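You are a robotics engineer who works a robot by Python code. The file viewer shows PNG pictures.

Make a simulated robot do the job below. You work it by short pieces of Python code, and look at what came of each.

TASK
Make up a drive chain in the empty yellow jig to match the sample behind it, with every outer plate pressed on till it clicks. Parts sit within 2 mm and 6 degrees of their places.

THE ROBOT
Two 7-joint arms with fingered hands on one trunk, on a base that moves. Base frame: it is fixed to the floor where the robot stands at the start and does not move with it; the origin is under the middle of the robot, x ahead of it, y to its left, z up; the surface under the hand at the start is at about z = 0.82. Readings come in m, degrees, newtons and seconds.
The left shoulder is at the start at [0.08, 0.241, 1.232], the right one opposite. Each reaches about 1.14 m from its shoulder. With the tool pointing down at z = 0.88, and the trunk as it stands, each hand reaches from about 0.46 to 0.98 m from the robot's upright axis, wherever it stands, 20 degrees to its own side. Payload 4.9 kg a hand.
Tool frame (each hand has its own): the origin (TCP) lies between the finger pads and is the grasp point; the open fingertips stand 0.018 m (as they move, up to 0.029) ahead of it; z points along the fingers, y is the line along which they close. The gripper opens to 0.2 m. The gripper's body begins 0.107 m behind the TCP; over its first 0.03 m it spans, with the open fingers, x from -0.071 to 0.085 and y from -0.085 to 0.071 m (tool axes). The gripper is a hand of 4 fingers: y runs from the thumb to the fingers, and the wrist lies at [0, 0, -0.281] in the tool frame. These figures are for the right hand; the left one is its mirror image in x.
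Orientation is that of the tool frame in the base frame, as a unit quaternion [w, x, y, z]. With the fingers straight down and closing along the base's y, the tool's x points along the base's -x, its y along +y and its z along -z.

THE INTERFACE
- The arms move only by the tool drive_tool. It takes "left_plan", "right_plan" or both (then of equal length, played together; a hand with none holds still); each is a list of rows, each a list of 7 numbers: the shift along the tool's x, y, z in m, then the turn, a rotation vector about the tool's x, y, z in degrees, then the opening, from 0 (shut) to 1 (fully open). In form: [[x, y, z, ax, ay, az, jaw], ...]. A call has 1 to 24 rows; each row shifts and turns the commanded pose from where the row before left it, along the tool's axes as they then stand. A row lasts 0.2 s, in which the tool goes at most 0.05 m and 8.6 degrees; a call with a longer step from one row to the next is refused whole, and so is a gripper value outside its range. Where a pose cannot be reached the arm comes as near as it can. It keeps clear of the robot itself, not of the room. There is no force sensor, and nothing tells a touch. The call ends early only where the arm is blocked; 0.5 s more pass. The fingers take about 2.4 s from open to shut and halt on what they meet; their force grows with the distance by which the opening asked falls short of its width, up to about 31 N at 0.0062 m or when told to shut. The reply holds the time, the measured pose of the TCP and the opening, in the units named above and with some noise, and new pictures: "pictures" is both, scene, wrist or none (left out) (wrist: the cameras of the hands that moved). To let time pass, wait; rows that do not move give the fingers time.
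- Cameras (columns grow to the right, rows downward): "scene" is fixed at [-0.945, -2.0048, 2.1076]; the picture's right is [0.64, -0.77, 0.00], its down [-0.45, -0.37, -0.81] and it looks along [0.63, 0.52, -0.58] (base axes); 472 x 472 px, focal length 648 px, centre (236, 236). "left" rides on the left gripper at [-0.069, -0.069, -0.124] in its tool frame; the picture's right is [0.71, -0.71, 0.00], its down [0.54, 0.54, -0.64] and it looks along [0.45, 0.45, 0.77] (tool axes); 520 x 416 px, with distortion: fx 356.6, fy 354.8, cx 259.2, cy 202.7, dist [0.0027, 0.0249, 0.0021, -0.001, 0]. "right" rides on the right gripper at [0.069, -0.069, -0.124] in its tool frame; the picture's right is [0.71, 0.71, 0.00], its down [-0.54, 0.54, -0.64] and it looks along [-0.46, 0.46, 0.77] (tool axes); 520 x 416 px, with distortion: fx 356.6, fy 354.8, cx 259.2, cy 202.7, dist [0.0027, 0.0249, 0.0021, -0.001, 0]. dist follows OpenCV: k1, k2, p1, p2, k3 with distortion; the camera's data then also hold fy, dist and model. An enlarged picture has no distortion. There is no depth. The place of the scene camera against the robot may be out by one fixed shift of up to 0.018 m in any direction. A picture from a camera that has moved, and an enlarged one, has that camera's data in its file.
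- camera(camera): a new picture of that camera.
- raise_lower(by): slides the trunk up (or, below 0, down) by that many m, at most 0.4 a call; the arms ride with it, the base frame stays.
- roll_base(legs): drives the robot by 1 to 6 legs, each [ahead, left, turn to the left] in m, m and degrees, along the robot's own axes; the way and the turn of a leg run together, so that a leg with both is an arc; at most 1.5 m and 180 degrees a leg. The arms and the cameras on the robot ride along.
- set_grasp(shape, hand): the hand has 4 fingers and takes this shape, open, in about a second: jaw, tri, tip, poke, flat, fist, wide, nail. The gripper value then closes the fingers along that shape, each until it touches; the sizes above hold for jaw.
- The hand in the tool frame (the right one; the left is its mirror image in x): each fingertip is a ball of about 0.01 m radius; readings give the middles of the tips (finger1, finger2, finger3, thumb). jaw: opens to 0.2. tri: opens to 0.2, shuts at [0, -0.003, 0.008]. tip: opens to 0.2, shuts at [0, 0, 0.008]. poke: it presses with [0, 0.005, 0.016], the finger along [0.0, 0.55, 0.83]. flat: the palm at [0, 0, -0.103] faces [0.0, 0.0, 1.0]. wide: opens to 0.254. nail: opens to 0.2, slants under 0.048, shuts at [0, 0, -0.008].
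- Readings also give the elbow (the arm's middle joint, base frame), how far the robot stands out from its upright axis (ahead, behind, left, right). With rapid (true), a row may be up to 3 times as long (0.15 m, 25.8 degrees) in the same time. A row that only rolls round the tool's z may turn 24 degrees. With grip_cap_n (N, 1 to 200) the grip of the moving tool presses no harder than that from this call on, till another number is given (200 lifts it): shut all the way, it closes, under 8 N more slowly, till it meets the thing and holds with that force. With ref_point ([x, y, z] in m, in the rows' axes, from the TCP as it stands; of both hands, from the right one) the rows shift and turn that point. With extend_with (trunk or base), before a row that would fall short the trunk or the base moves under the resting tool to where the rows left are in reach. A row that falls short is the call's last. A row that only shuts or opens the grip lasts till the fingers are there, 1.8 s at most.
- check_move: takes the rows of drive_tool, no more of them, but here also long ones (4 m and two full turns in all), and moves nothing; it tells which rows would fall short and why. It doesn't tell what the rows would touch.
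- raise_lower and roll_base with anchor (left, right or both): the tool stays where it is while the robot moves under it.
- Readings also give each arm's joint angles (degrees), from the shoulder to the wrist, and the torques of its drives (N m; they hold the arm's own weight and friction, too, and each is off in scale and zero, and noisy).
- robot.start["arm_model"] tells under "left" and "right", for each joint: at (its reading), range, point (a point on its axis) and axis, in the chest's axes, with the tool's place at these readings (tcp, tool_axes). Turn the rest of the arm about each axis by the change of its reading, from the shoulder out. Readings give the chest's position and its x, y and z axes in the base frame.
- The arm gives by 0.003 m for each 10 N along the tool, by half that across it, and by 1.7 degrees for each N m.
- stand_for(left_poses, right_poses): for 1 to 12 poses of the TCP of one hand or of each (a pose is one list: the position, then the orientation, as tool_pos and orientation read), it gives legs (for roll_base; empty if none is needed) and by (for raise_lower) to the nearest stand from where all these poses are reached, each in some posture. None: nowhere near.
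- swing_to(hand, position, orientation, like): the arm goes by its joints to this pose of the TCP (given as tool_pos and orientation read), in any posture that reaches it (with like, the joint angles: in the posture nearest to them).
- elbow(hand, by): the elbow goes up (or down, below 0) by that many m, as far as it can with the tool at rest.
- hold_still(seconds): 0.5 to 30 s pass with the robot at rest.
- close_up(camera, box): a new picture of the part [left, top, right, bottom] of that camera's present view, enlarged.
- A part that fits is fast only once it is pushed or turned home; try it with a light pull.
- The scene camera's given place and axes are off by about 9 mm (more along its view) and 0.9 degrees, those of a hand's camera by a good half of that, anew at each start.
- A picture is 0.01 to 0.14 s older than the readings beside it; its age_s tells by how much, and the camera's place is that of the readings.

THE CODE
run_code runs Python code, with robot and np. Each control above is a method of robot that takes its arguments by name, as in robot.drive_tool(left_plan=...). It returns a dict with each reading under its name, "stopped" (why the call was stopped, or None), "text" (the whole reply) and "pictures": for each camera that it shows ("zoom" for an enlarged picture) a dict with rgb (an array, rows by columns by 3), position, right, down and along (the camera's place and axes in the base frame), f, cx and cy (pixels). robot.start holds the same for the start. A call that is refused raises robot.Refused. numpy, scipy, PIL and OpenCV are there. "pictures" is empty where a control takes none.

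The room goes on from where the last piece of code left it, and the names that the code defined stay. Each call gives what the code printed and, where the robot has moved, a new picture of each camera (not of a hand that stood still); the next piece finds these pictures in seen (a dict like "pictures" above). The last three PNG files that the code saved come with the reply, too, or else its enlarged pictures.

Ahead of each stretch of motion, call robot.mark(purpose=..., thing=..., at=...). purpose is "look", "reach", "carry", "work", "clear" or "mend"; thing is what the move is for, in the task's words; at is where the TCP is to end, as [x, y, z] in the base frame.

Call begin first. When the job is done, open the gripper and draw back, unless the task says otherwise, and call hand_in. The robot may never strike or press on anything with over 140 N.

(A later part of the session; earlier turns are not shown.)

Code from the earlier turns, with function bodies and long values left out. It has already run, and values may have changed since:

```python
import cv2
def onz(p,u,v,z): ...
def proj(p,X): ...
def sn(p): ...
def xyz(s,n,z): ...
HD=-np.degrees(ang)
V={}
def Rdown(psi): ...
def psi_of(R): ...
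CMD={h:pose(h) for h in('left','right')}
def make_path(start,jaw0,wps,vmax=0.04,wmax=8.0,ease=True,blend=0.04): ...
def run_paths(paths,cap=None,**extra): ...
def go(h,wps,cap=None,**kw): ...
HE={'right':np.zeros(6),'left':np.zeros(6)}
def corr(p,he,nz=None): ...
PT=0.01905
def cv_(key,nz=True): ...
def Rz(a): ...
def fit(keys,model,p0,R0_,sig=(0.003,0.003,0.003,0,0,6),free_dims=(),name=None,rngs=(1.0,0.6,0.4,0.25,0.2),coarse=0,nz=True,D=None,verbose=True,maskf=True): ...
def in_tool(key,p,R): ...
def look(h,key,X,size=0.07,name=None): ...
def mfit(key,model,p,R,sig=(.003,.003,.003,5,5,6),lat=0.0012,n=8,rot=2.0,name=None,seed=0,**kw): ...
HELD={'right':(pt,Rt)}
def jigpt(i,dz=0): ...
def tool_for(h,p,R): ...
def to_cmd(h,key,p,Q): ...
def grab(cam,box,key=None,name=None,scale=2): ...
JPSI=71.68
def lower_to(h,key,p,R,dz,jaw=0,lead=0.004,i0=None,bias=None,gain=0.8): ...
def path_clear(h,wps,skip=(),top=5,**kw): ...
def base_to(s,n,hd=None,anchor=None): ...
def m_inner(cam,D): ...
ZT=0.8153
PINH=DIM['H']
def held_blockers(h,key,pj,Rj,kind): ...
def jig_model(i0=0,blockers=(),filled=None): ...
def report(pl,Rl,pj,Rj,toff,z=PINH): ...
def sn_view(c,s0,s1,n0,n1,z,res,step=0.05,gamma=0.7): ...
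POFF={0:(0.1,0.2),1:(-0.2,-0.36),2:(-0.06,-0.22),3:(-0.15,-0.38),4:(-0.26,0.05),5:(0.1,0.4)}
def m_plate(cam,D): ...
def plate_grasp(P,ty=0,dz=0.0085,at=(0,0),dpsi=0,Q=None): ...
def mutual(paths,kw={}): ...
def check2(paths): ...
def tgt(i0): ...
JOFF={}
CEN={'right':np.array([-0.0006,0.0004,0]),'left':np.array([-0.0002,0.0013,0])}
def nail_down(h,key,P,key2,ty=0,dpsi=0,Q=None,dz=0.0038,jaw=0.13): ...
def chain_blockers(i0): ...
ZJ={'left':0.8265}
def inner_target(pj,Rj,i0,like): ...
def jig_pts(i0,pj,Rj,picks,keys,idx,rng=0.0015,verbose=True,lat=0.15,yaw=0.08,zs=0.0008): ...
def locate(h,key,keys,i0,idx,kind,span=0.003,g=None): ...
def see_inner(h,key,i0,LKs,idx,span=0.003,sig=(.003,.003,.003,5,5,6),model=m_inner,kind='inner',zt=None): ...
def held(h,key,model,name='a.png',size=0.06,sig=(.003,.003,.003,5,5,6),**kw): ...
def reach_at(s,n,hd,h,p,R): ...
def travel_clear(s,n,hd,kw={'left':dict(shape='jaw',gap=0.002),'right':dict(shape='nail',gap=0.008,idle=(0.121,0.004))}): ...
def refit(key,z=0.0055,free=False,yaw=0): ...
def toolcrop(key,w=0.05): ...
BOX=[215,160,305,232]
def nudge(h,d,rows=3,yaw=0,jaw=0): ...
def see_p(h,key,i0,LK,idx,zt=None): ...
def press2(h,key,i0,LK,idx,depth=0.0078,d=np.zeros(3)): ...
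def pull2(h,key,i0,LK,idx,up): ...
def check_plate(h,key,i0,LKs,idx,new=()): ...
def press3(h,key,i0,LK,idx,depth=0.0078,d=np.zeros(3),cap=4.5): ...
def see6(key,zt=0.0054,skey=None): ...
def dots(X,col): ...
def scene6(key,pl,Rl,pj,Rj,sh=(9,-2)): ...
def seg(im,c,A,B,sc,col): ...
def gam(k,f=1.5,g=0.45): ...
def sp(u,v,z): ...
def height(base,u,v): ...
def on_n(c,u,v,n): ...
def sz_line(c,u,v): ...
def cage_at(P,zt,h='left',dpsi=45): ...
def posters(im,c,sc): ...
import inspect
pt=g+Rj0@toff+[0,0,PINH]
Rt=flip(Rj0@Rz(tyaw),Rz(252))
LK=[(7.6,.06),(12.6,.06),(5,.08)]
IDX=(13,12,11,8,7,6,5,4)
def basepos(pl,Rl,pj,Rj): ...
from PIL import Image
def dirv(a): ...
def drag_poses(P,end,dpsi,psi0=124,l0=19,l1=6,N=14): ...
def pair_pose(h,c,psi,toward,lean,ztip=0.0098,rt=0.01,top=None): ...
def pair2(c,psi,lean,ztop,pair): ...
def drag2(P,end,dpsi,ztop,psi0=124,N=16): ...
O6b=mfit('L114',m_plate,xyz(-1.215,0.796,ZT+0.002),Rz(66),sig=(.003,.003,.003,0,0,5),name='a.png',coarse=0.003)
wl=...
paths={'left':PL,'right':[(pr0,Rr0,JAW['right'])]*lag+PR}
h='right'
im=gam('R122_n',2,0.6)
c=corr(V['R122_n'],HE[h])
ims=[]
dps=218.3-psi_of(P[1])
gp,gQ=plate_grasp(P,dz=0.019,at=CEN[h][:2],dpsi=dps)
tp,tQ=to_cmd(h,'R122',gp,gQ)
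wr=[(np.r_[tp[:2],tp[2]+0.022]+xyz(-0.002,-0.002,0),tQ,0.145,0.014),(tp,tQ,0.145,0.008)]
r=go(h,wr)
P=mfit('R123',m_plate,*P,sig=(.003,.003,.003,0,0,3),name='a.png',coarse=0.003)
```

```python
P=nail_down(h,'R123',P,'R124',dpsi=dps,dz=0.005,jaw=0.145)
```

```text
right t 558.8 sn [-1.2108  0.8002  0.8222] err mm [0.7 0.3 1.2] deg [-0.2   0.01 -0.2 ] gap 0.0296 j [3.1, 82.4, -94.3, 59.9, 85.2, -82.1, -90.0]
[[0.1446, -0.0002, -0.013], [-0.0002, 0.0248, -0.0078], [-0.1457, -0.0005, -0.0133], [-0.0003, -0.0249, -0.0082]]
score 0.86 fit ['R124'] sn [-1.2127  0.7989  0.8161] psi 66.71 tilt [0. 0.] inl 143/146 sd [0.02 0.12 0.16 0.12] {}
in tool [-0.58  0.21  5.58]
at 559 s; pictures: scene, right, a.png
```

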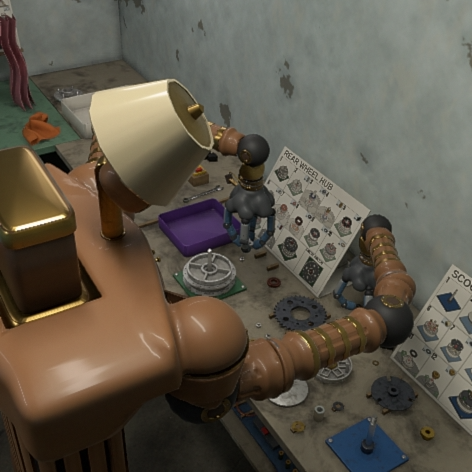

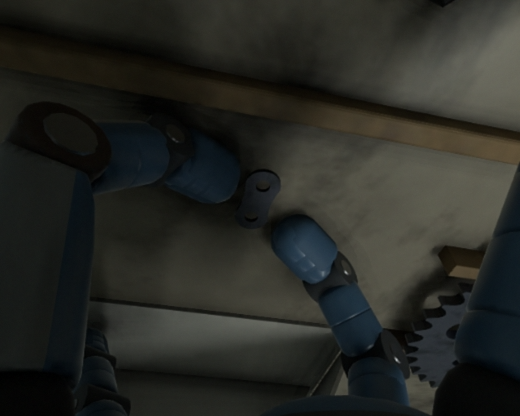

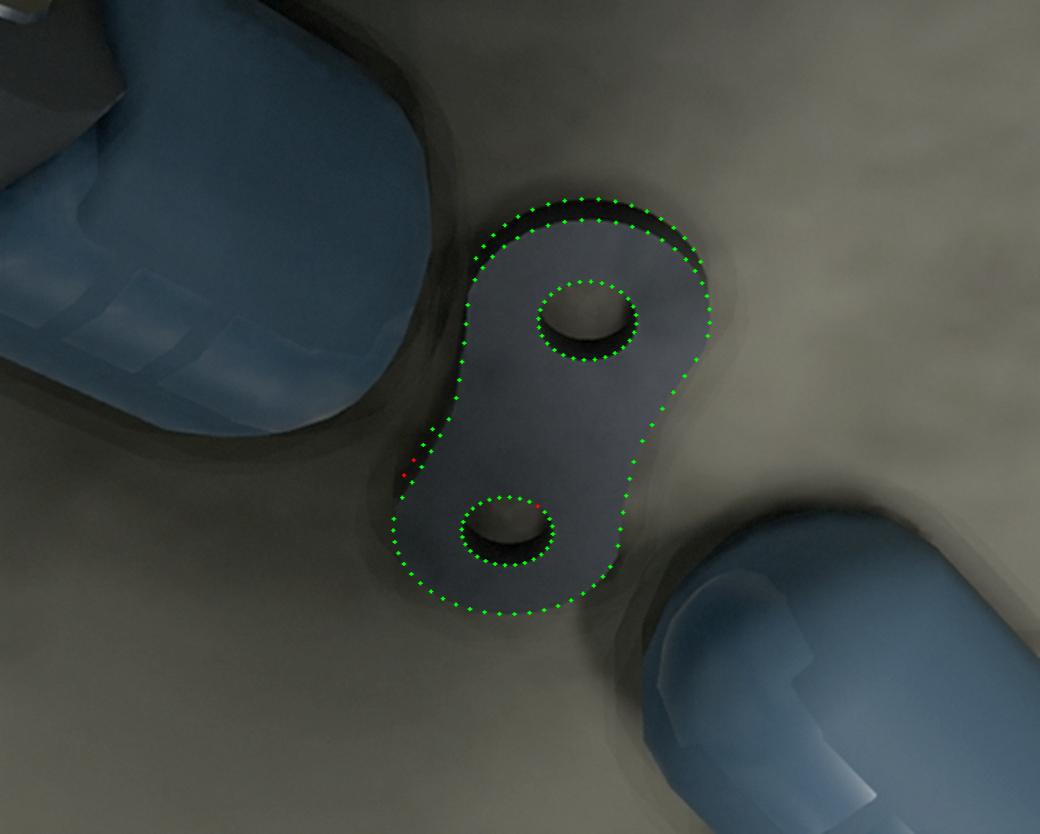

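```python
p,R=CMD[h]
robot.mark(purpose='carry',thing='last outer plate',at=list(p+[0,0,0.028]))
r=run_paths({h:[(p,R,0)]*7+[(p+[0,0,z],R,0) for z in (0.005,0.012,0.02,0.028)]},cap=5);print(r['right_fingertips'])
grab(h,BOX,'R125');refit('R125',free=True)
Image.fromarray(gam('R125',2,0.55)).save('a.png')
```

```text
right t 561.5 sn [-1.2135  0.7994  0.8485] err mm [-0.9 -2.  -0.5] deg [-0.16 -0.1  -0.2 ] gap 0.008 j [3.6, 84.2, -93.9, 61.0, 86.5, -83.4, -89.6]
[[0.1258, -0.0001, 0.0021], [0.0001, 0.0136, -0.008], [-0.1233, 0.0003, 0.0027], [0.0003, -0.0142, -0.0082]]
R125 score 0.91 [-0.26  0.16  5.69] up [-0.006  0.002 -1.   ] tool z axis [ 0.002  0.006 -1.   ]
at 562 s; pictures: scene, right, a.png
```

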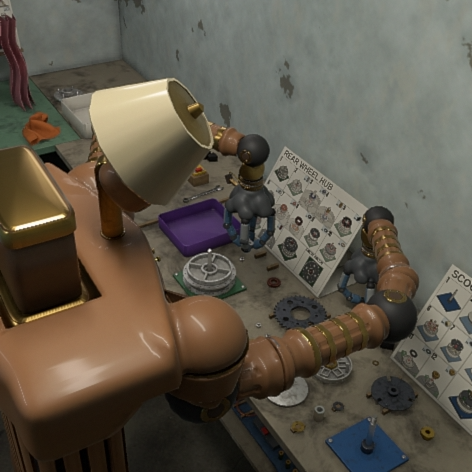

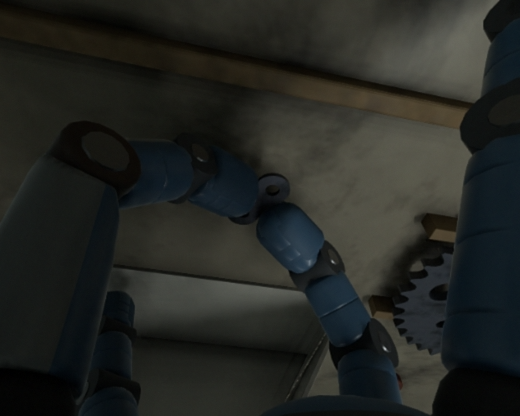

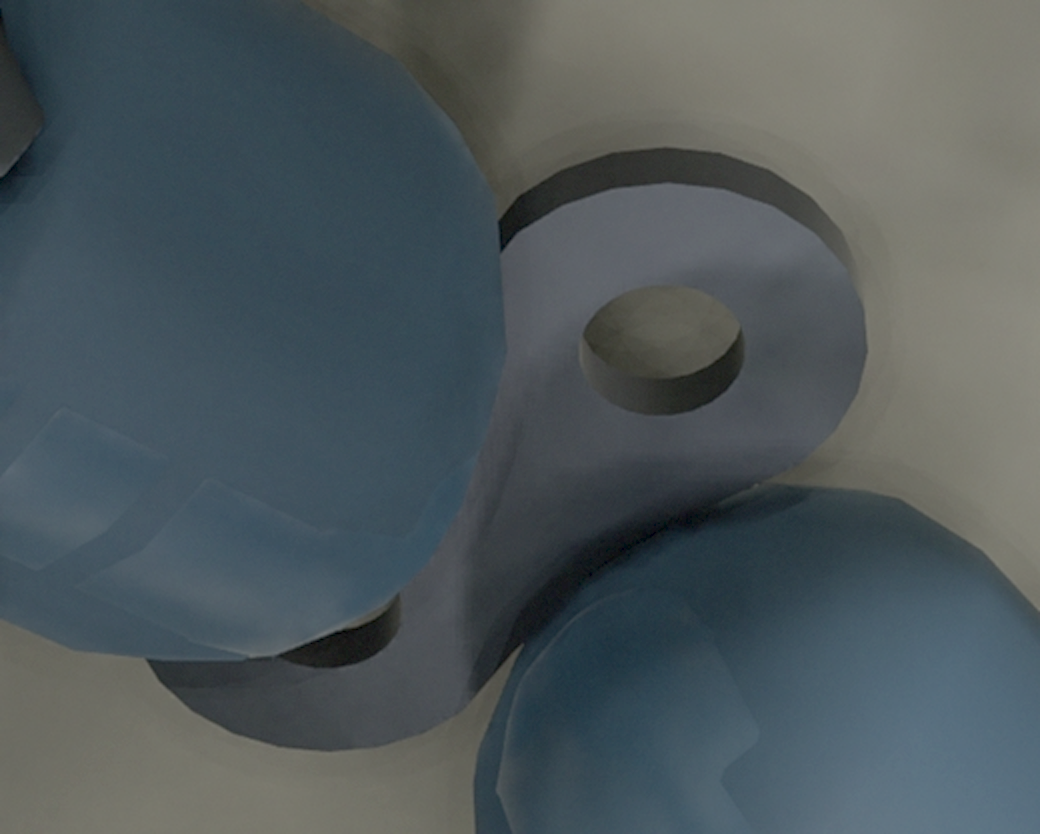

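```python
HELD[h]=(np.array([-0.0003,0.0002,0.0056]),np.diag([1.,-1,-1]))
wr=[(xyz(-1.235,0.795,0.874),Rdown(212),0,0.012),(xyz(-1.262,0.775,0.887),Rdown(204),0,0.014),(xyz(-1.277,0.70,0.90),Rdown(210),0,0.016),(xyz(-1.277,0.603,0.905),Rdown(251.5),0,0.016)]
path=make_path(CMD[h],0,wr,wmax=4)
print(len(path),check2({h:path}),mutual({h:path},{'left':dict(shape='jaw'),'right':dict(shape='nail',idle=(0.124,0.003))}))
print(path_clear(h,wr,shape='nail',idle=(0.124,0.003)))
```

```text
23 every row is in reach
right fingertips at the last pose, as now bent (base frame): [[0.13, -1.522, 0.903], [0.157, -1.398, 0.913], [0.209, -1.286, 0.902], [0.184, -1.407, 0.913]] 0.14946679639193694
18 rows; rubber3 6 foot 16 wheel 21 poster 29 strip2 33
at 562 s; pictures: scene
```

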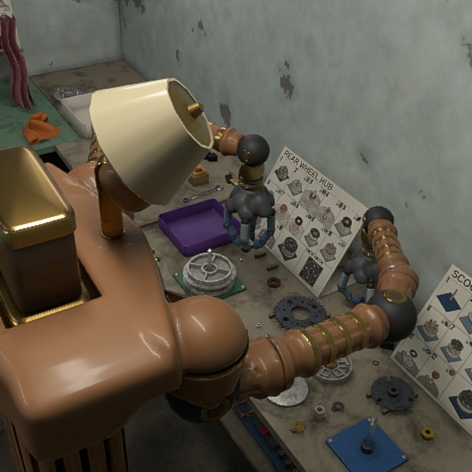

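```python
robot.mark(purpose='carry',thing='last outer plate',at=list(path[-1][0]))
r=run_paths({h:path})
grab(h,BOX,'R126');refit('R126',free=True)
pl,Rl=held('left','L120',m_inner,size=0.07)
travel_clear(-0.41,0.002,HD)
```

```text
right t 566.5 sn [-1.2786  0.6017  0.9058] err mm [-1.7 -1.1  0.8] deg [-0.03 -0.16 -0.21] gap 0.008 j [22.9, 88.1, -93.7, 107.8, 86.8, -87.0, -95.4]
R126 score 0.86 [-0.28  0.12  5.68] up [-0.007  0.007 -1.   ] tool z axis [-0.  0. -1.]
score 0.85 fit ['L120'] sn [-1.0124  0.5272  1.0095] psi -108.23 tilt [ 0.4 -0.1] inl 102/108 sd [0.14 0.17 0.21 0.25 0.53 0.19] {}
in tool mm [-0.75  1.84 19.45] yaw 45.5 up [-0.002 -0.003 -1.   ] pin a top [-7.47 -5.01 -1.83]
left axle 62 hub 120 purple 140 jig pins 160
right hub 20 purple 22 wheel 23 axle 38
at 567 s; pictures: scene, right, a.png
```

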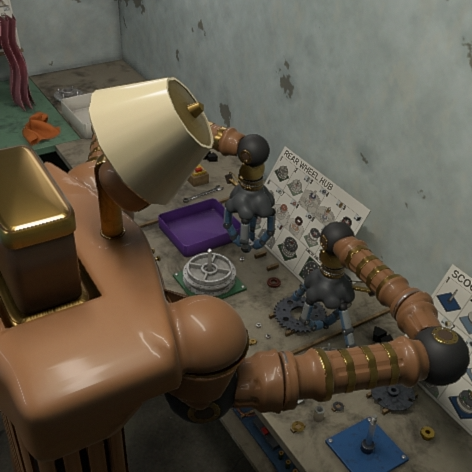

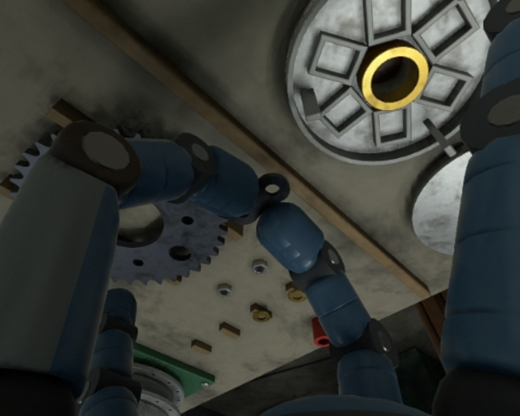

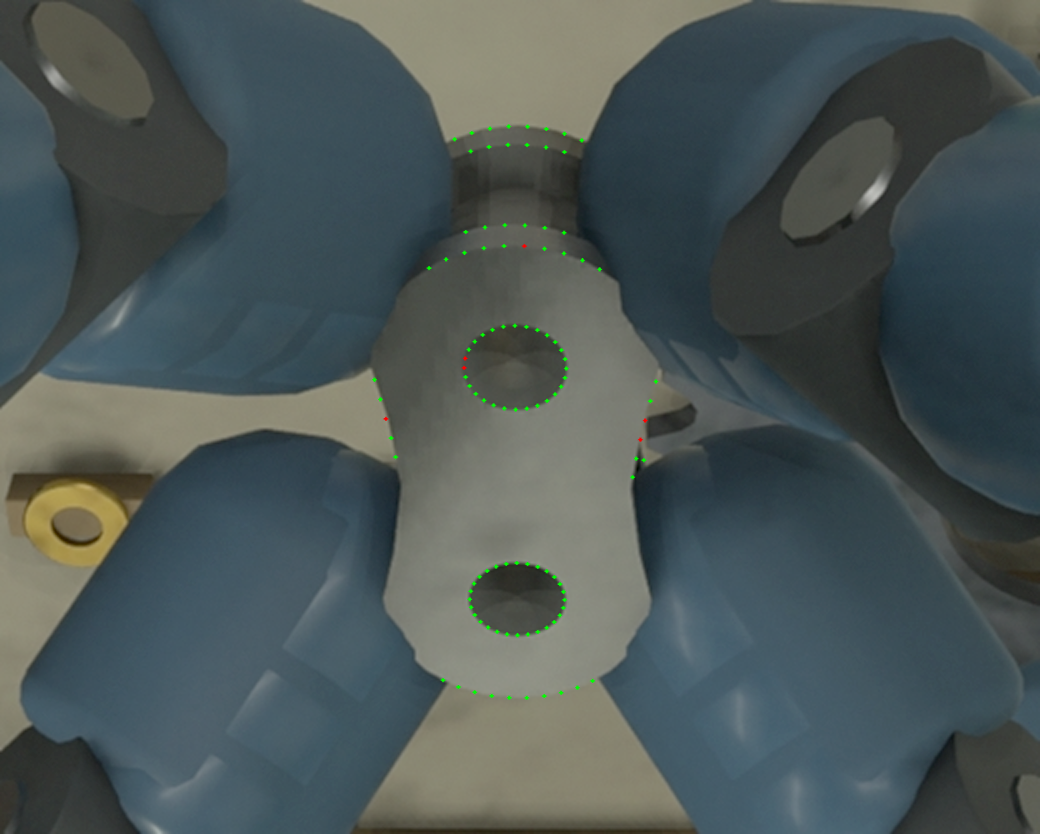

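```python
robot.mark(purpose='carry',thing='last inner link and outer plate',at=list(xyz(-0.12,0.53,1.03)))
r=base_to(-0.41,0.004,HD)
for hh in ('left','right'): print(hh,np.round(sn(CMD[hh][0]),4),round(psi_of(CMD[hh][1]),1))
grab('right',BOX,'R127');refit('R127',free=True)
h='left';i0=12.5
pl,Rl=held(h,'L121',m_inner,size=0.07)
c=corr(V['L121_n'],HE[h]);im=gam('L121_n',2,0.7)
for i in range(14):
    u,v=proj(c,jigpt(i,PINH)+JOFF[h])[0];cv2.circle(im,(int(2*u),int(2*v)),4,(255,0,255),1)
Image.fromarray(im).save('b.png');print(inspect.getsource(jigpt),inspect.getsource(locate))
```

```text
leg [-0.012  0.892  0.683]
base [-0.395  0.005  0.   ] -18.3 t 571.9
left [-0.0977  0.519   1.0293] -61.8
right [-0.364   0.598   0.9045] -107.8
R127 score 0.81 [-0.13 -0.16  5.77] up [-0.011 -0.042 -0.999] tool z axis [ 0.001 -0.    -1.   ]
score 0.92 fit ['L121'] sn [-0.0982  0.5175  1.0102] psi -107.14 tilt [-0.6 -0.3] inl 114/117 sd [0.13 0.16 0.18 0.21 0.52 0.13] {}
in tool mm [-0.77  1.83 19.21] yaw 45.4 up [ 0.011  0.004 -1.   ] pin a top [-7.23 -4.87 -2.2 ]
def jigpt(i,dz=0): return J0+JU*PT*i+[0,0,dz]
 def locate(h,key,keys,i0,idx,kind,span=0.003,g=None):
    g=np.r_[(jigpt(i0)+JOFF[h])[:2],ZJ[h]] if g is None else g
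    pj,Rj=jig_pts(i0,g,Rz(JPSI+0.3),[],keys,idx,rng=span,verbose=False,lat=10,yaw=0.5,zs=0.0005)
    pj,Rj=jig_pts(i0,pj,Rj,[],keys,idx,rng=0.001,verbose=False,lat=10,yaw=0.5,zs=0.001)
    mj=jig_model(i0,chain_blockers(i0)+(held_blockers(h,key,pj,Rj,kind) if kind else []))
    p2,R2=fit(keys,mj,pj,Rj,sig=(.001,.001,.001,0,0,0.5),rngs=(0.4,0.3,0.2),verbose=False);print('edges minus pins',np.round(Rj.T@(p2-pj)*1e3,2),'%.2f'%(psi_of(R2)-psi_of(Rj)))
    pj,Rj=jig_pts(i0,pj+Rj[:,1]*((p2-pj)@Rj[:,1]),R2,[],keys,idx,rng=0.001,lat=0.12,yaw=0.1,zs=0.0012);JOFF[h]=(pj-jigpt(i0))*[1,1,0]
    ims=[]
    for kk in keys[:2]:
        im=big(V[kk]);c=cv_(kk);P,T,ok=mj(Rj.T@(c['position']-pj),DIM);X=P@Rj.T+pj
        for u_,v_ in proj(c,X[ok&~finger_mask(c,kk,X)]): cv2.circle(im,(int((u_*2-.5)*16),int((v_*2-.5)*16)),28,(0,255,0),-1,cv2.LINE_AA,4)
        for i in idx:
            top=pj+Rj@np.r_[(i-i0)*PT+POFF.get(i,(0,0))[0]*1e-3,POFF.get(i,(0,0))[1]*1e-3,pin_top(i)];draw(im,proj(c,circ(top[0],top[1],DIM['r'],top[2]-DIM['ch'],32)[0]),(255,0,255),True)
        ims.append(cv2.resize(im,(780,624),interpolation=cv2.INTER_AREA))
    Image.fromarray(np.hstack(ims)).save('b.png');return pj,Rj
at 572 s; pictures: scene, right, left, a.png, b.png
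```

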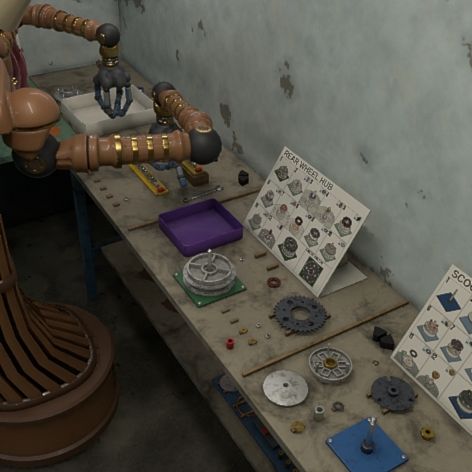

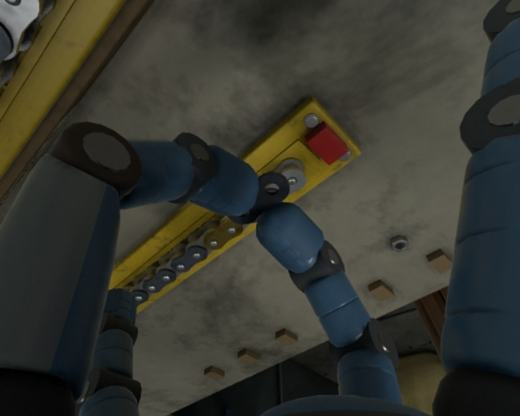

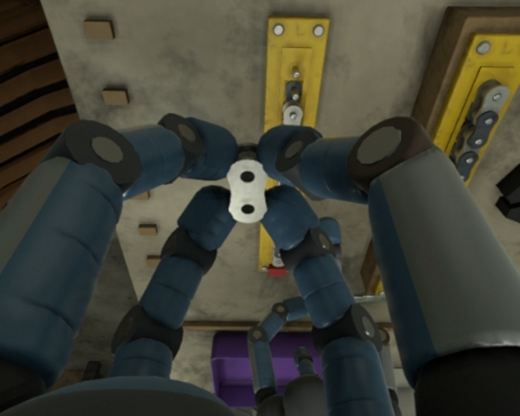

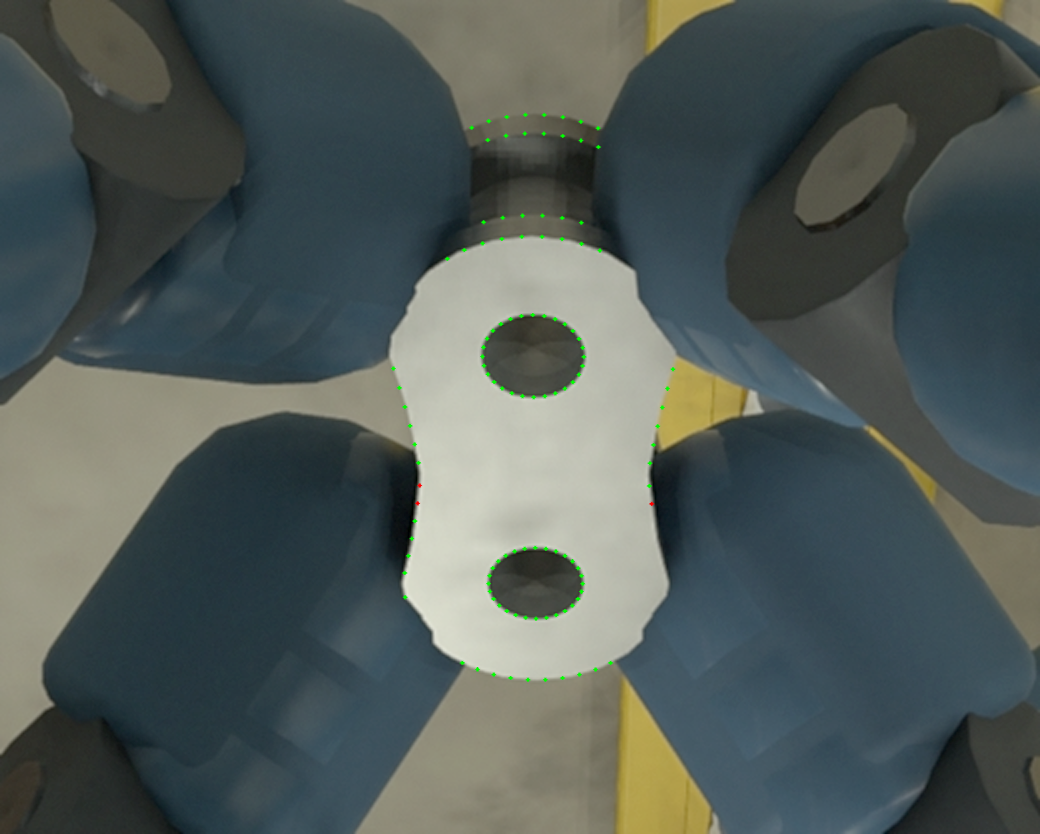

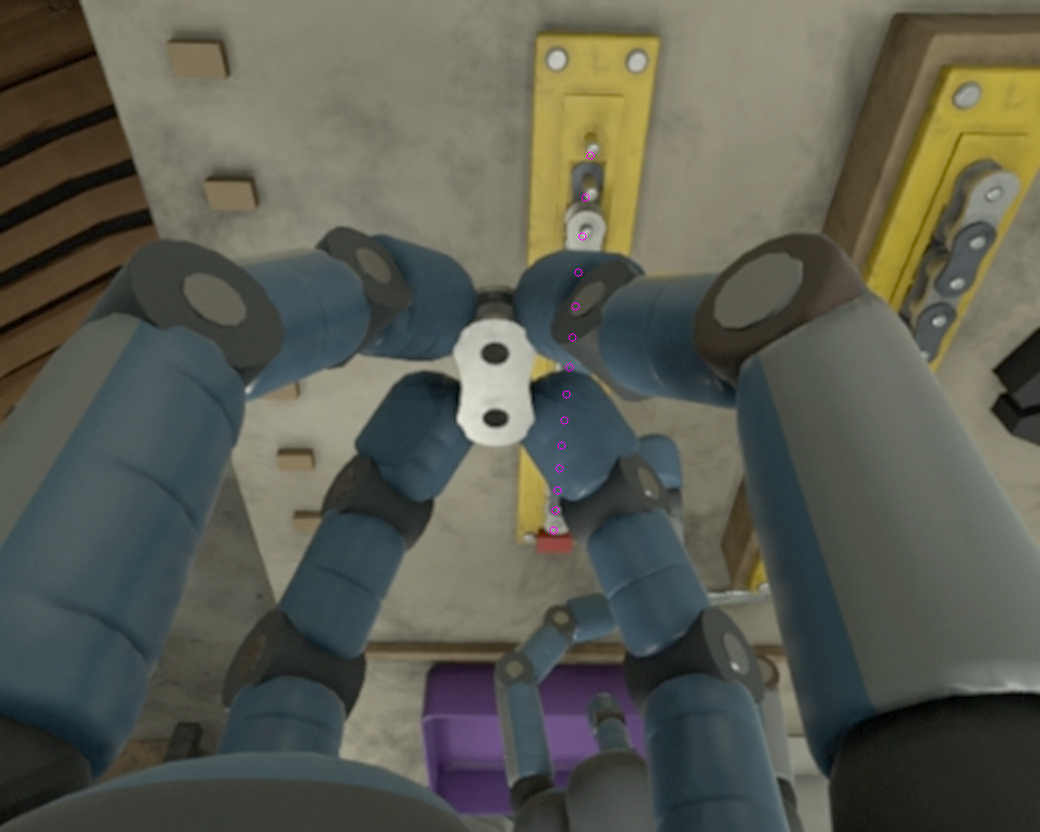

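```python
g=np.r_[(jigpt(i0)+JOFF[h])[:2],ZJ[h]]+xyz(0.0012,0.0008,0)
pt,Rt=inner_target(g,Rz(JPSI),i0,Rl)
tp,tQ=tool_for(h,pt+[0,0,0.013],Rt)
print(sn(tp),psi_of(tQ),sn(tQ[:,2]))
wl=[(tp+xyz(0.002,-0.004,0.035),tQ,0,0.035),(tp,tQ,0,0.014)]
path=make_path(CMD[h],0,wl)
print(len(path),check2({h:path}),mutual({h:path},{'left':dict(shape='jaw'),'right':dict(shape='nail',idle=(0.124,0.003))}),path_clear(h,wl,shape='jaw'))
robot.mark(purpose='carry',thing='last inner link',at=list(tp))
r=run_paths({h:path})
LK=[(13.6,.06),(9.4,.06),(6,.08)];IDX=(13,10,9,8,7,6,5)
pl,Rl,pj,Rj=see_inner(h,'L122',i0,LK,IDX,0.004)
```

```text
Traceback (most recent call last):
  File "code412", line 2, in <module>
    pt,Rt=inner_target(g,Rz(JPSI),i0,Rl)
          ~~~~~~~~~~~~^^^^^^^^^^^^^^^^^^
  File "code226", line 2, in inner_target
    toff,tyaw=tgt(i0);return pj+Rj@toff+[0,0,PINH],flip(Rj@Rz(tyaw),like)
              ~~~^^^^
  File "code119", line 5, in tgt
    a,b=np.array(POFF[int(i0-0.5)]),np.array(POFF[int(i0+0.5)]);return np.r_[(a+b)/2,0]*1e-3,np.degrees((b[1]-a[1])/19.05)
                                             ~~~~^^^^^^^^^^^^^
KeyError: 13
at 572 s; pictures: none, as the robot has not moved
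```

```python
POFF[13]=(0,0)
pt,Rt=inner_target(g,Rz(JPSI),i0,Rl)
tp,tQ=tool_for(h,pt+[0,0,0.013],Rt)
print(sn(tp),psi_of(tQ),sn(tQ[:,2]))
wl=[(tp+xyz(0.002,-0.004,0.035),tQ,0,0.035),(tp,tQ,0,0.014)]
path=make_path(CMD[h],0,wl)
mu=mutual({h:path},{'left':dict(shape='jaw'),'right':dict(shape='nail',idle=(0.124,0.003))})
print(len(path),check2({h:path}),mu,path_clear(h,wl,shape='jaw'))
assert mu>0.025
robot.mark(purpose='carry',thing='last inner link',at=list(tp))
r=run_paths({h:path})
LK=[(13.6,.06),(9.4,.06),(6,.08)];IDX=(13,10,9,8,7,6,5)
pl,Rl,pj,Rj=see_inner(h,'L122',i0,LK,IDX,0.004)
```

```text
[-0.11684389  0.55821248  0.87899069] -62.11848865726131 [-0.01005582  0.00521986 -0.99993581]
8 every row is in reach
left fingertips at the last pose, as now bent (base frame): [[0.484, -0.269, 0.872], [0.476, -0.296, 0.872], [0.503, -0.304, 0.871], [0.511, -0.277, 0.872]] 0.06457592887111466 8 rows; jig pins 9 jig 27 rubber0 77 sample 94 sample chain 101
left t 573.9 sn [-0.1169  0.558   0.8785] err mm [-0.2  0.1 -0.5] deg [ 0.01 -0.05  0.02] gap 0.0232 j [62.9, 91.0, -100.2, 124.9, 84.8, -80.3, -71.5]
score 0.87 fit ['L122'] sn [-0.117   0.5558  0.8598] psi -106.55 tilt [ 0.6 -0.1] inl 119/122 sd [0.1  0.2  0.23 0.21 0.37 0.12] {}
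in tool mm [-0.86  1.59 19.34] yaw 44.5 up [ 0.005 -0.003 -1.   ] pin a top [-7.54 -5.15 -1.99]
edges minus pins [ 0.64 -0.06  1.27] -0.04
[(13, -0.03, 0.02), (10, 0.35, 0.16), (9, 0.04, -0.0), (8, 0.11, 0.02), (7, -0.09, -0.29), (6, 0.03, -0.25), (5, -0.06, 0.1)] move [0.15 0.04 0.1 ]
[-0.1185  0.5556  0.8251] held minus target mm [ 1.88 -0.06 14.18] yaw 0.52
tilt [ 0.6 -0.1] offset [-1.59  3.08 -0.19]
at 574 s; pictures: scene, left, a.png, b.png
```

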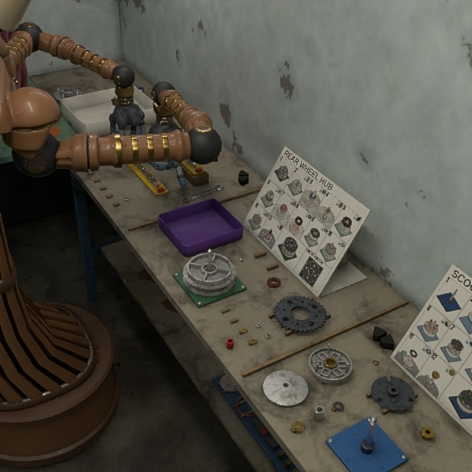

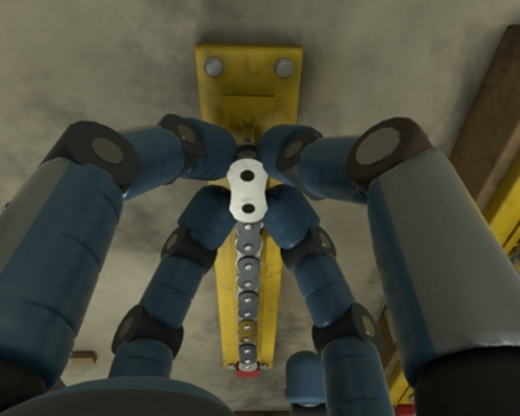

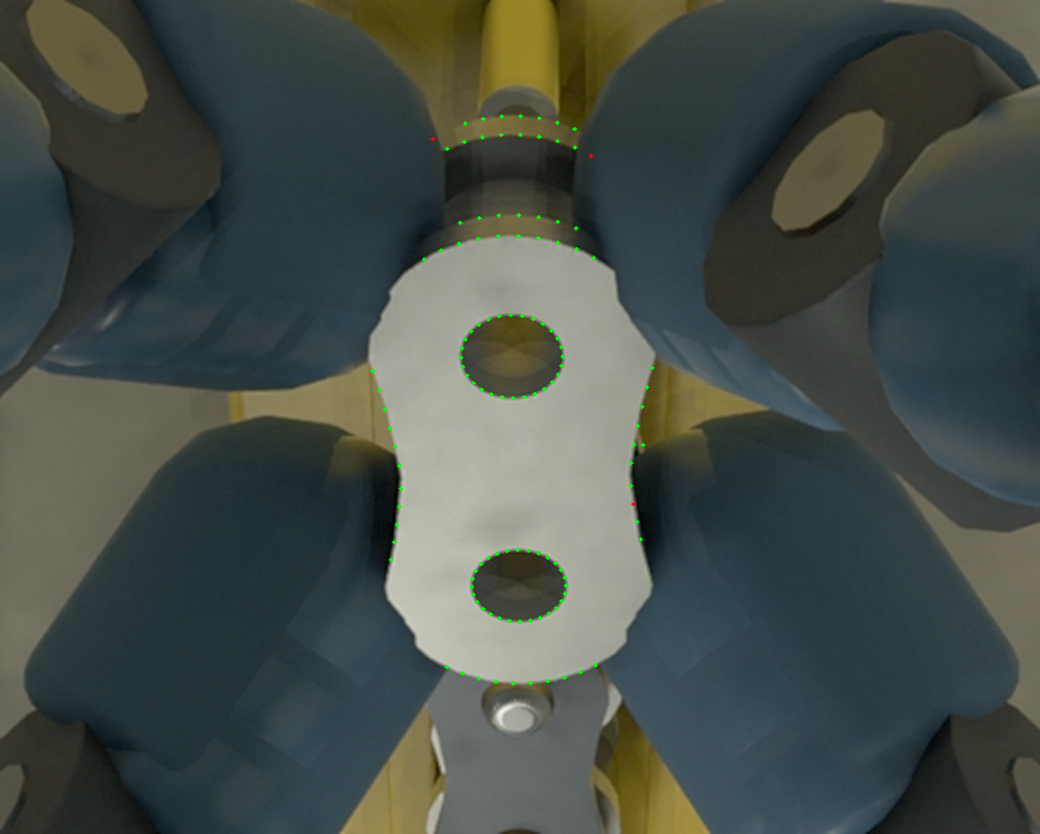

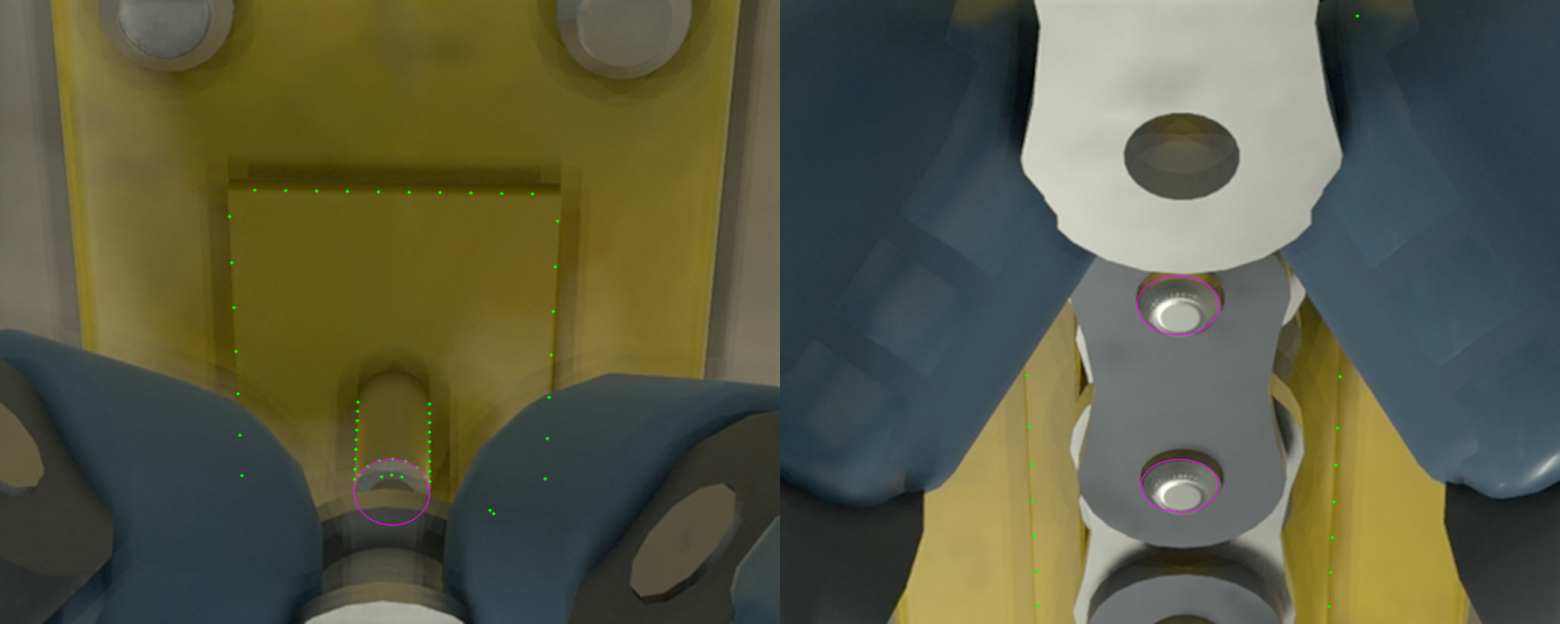

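```python
def combo(h,key,keys,i0,idx,pj,Rj,kind='inner'):
    """x and z of the jig from the rail's end (near ray) and the far pins (far ray)"""
    mj=jig_model(i0,chain_blockers(i0)+held_blockers(h,key,pj,Rj,kind))
    p2,R2=fit(keys[:1],mj,pj,Rj,sig=(.001,.001,.001,0,0,0),rngs=(0.8,0.5,0.3,0.2),verbose=False)
    p3,R3=jig_pts(i0,pj,Rj,[],keys,idx,rng=0.001,verbose=False,lat=10,yaw=0.1,zs=0.0005)
    cam=Rj.T@(cv_(keys[0])['position']-pj);A=[];b=[]
    for q,X in((p2,np.array([(13-i0)*PT+0.02,0,0.002])),(p3,np.array([(np.mean(idx)+1-i0)*PT,0,PINH]))):
        ray=(X-cam)[[0,2]];nrm=np.array([ray[1],-ray[0]])/np.linalg.norm(ray);A.append(nrm);b.append(nrm@(Rj.T@(q-pj))[[0,2]])
    return np.linalg.solve(np.array(A),np.array(b)),(Rj.T@(p2-pj))[1]
cal,caly=combo(h,'L122',['L122k','L122m','L122q'],i0,(10,9,8,7),pj,Rj);print('calibration',np.round(cal*1e3,2),caly*1e3)
pt,Rt=inner_target(pj,Rj,i0,Rl)
r=lower_to(h,'L122',pt,Rt,0.0016)
IDX=(10,9,8,7,6,5)
pl,Rl,pj,Rj=see_inner(h,'L123',i0,LK,IDX,0.002)
cc,cy=combo(h,'L123',['L123k','L123m','L123q'],i0,(10,9,8,7),pj,Rj);print('jig shift x,z',np.round((cc-cal)*1e3,2),(cy-caly)*1e3)
pj=pj+Rj@np.array([cc[0]-cal[0],0,cc[1]-cal[1]]);toff,tyaw=tgt(i0);report(pl,Rl,pj,Rj@Rz(tyaw),toff)
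```

```text
calibration [-0.19 -0.43] -0.03141893106567506
left t 575.3 sn [-0.1187  0.5579  0.8664] err mm [-0.2  0.3 -0. ] deg [-0.24 -0.   -0.03] gap 0.0248 j [62.3, 90.1, -101.6, 124.7, 82.9, -79.9, -71.3]
score 0.81 fit ['L123'] sn [-0.1188  0.5565  0.8472] psi -108.03 tilt [0.7 1.6] inl 126/131 sd [0.1  0.17 0.2  0.2  0.36 0.12] {}
in tool mm [-0.69  1.35 18.92] yaw 45.4 up [-0.02   0.009 -1.   ] pin a top [-7.81 -5.23 -2.32]
edges minus pins [ 0.46 -0.02  1.35] -0.07
[(10, -0.17, -0.02), (9, 0.04, 0.13), (8, 0.04, -0.05), (7, 0.02, -0.17), (6, 0.08, -0.14), (5, -0.08, 0.19)] move [ 0.05 -0.03  0.02]
[-0.118   0.5561  0.8253] held minus target mm [-0.41 -0.26  1.37] yaw -0.85
tilt [0.7 1.6] offset [-2.    3.03 -0.84]
jig shift x,z [-0.17 -0.01] 0.07023063937258885
held minus target mm [-0.25 -0.27  1.38] yaw -0.85
at 575 s; pictures: scene, left, a.png, b.png
```

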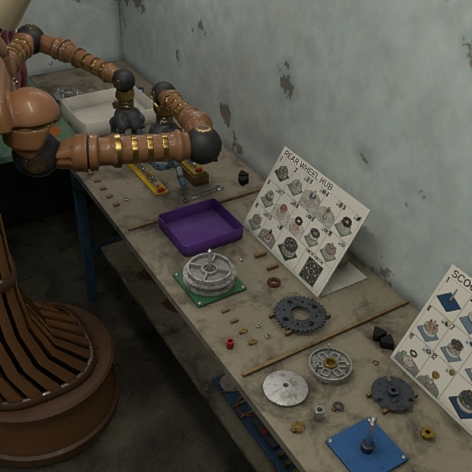

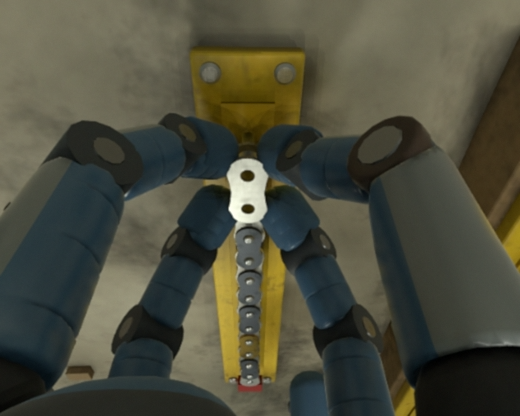

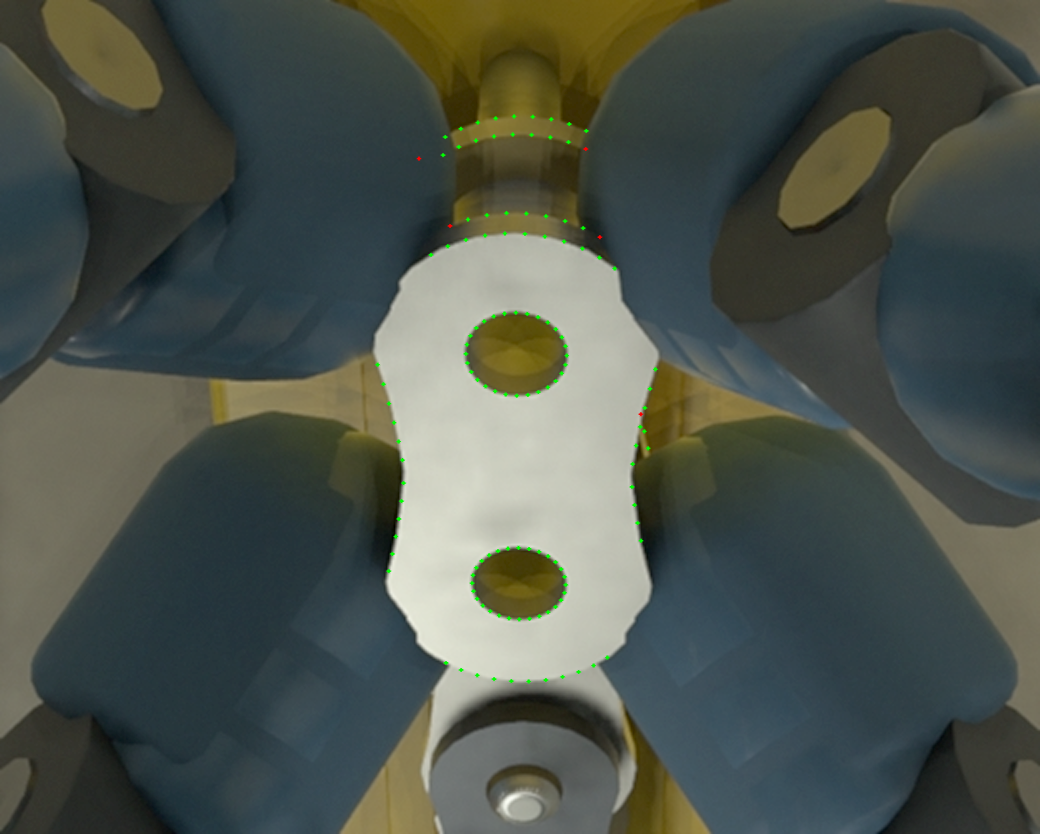

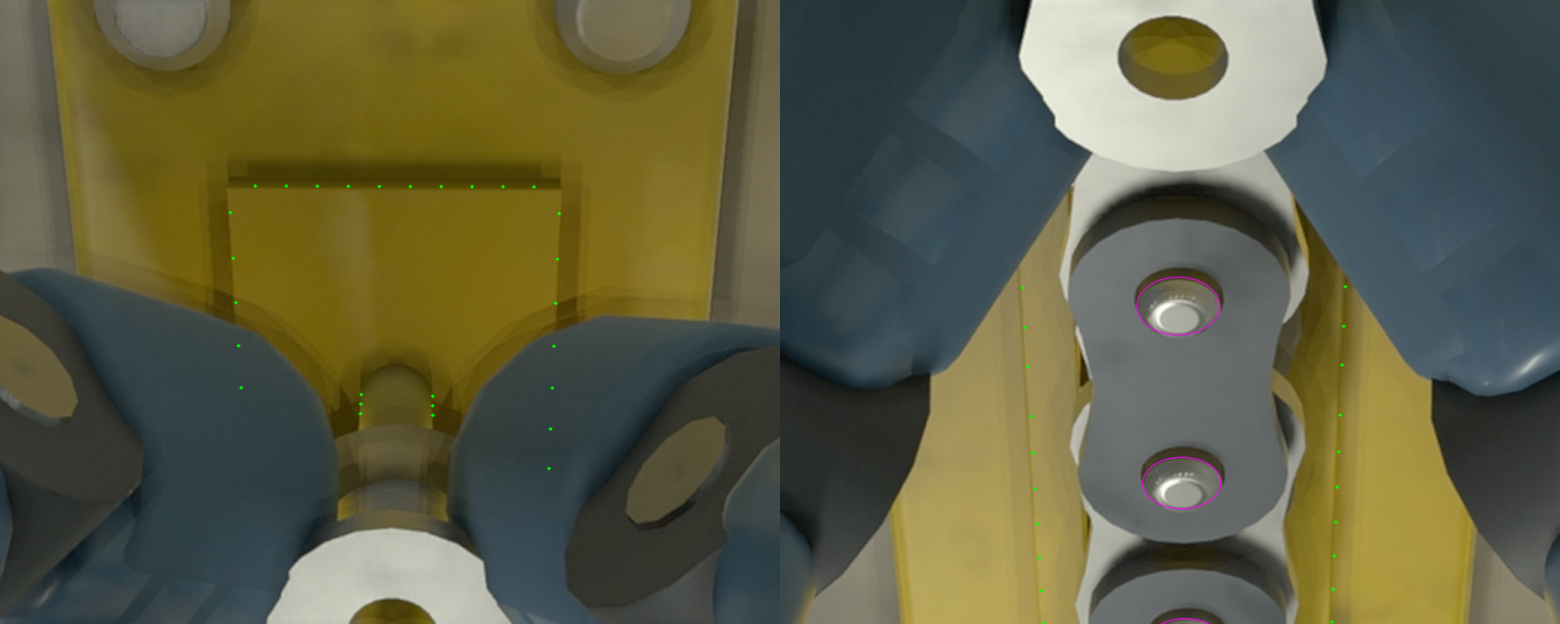

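```python
def see12(key):
    pl,Rl,pj,Rj=see_inner(h,key,i0,LK,IDX,0.002)
    cc,cy=combo(h,key,[key+'k',key+'m',key+'q'],i0,(10,9,8,7),pj,Rj);print('jig shift x,z',np.round((cc-cal)*1e3,2),(cy-caly)*1e3)
    pj=pj+Rj@np.array([cc[0]-cal[0],0,cc[1]-cal[1]]);toff,tyaw=tgt(i0);report(pl,Rl,pj,Rj@Rz(tyaw),toff);return pl,Rl,pj,Rj
p,R=CMD[h]
c=Rj@np.array([0.0001,0.0002,0])
r=run_paths({h:[(p+c+[0,0,-z],Rz(0.5)@R,0) for z in (0.0008,0.0022,0.004,0.006,0.008)]})
pl,Rl,pj,Rj=see12('L124')
```

```text
left t 576.8 sn [-0.118   0.5585  0.8586] err mm [0.7 0.7 0.2] deg [-0.2  -0.16  0.14] gap 0.0263 j [62.0, 89.6, -102.3, 124.5, 82.0, -79.8, -70.6]
score 0.81 fit ['L124'] sn [-0.1194  0.5556  0.8412] psi -106.70 tilt [0.1 0.5] inl 130/132 sd [0.1  0.18 0.21 0.19 0.37 0.12] {}
in tool mm [-0.93  1.36 18.5 ] yaw 44.6 up [ 0.     0.001 -1.   ] pin a top [-7.7  -5.3  -2.83]
edges minus pins [ 0.73 -0.13  1.58] -0.15
[(10, -0.04, 0.09), (9, 0.05, 0.07), (8, 0.0, -0.13), (7, -0.03, -0.19), (6, 0.16, -0.12), (5, -0.11, 0.18)] move [ 0.13 -0.02  0.08]
[-0.1189  0.5553  0.8266] held minus target mm [-0.21 -0.22 -5.91] yaw 0.45
tilt [0.1 0.5] offset [-2.07  3.36 -0.55]
jig shift x,z [0.09 0.4 ] 0.23982759981939253
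held minus target mm [-0.29 -0.22 -6.31] yaw 0.45
at 577 s; pictures: scene, left, a.png, b.png
```

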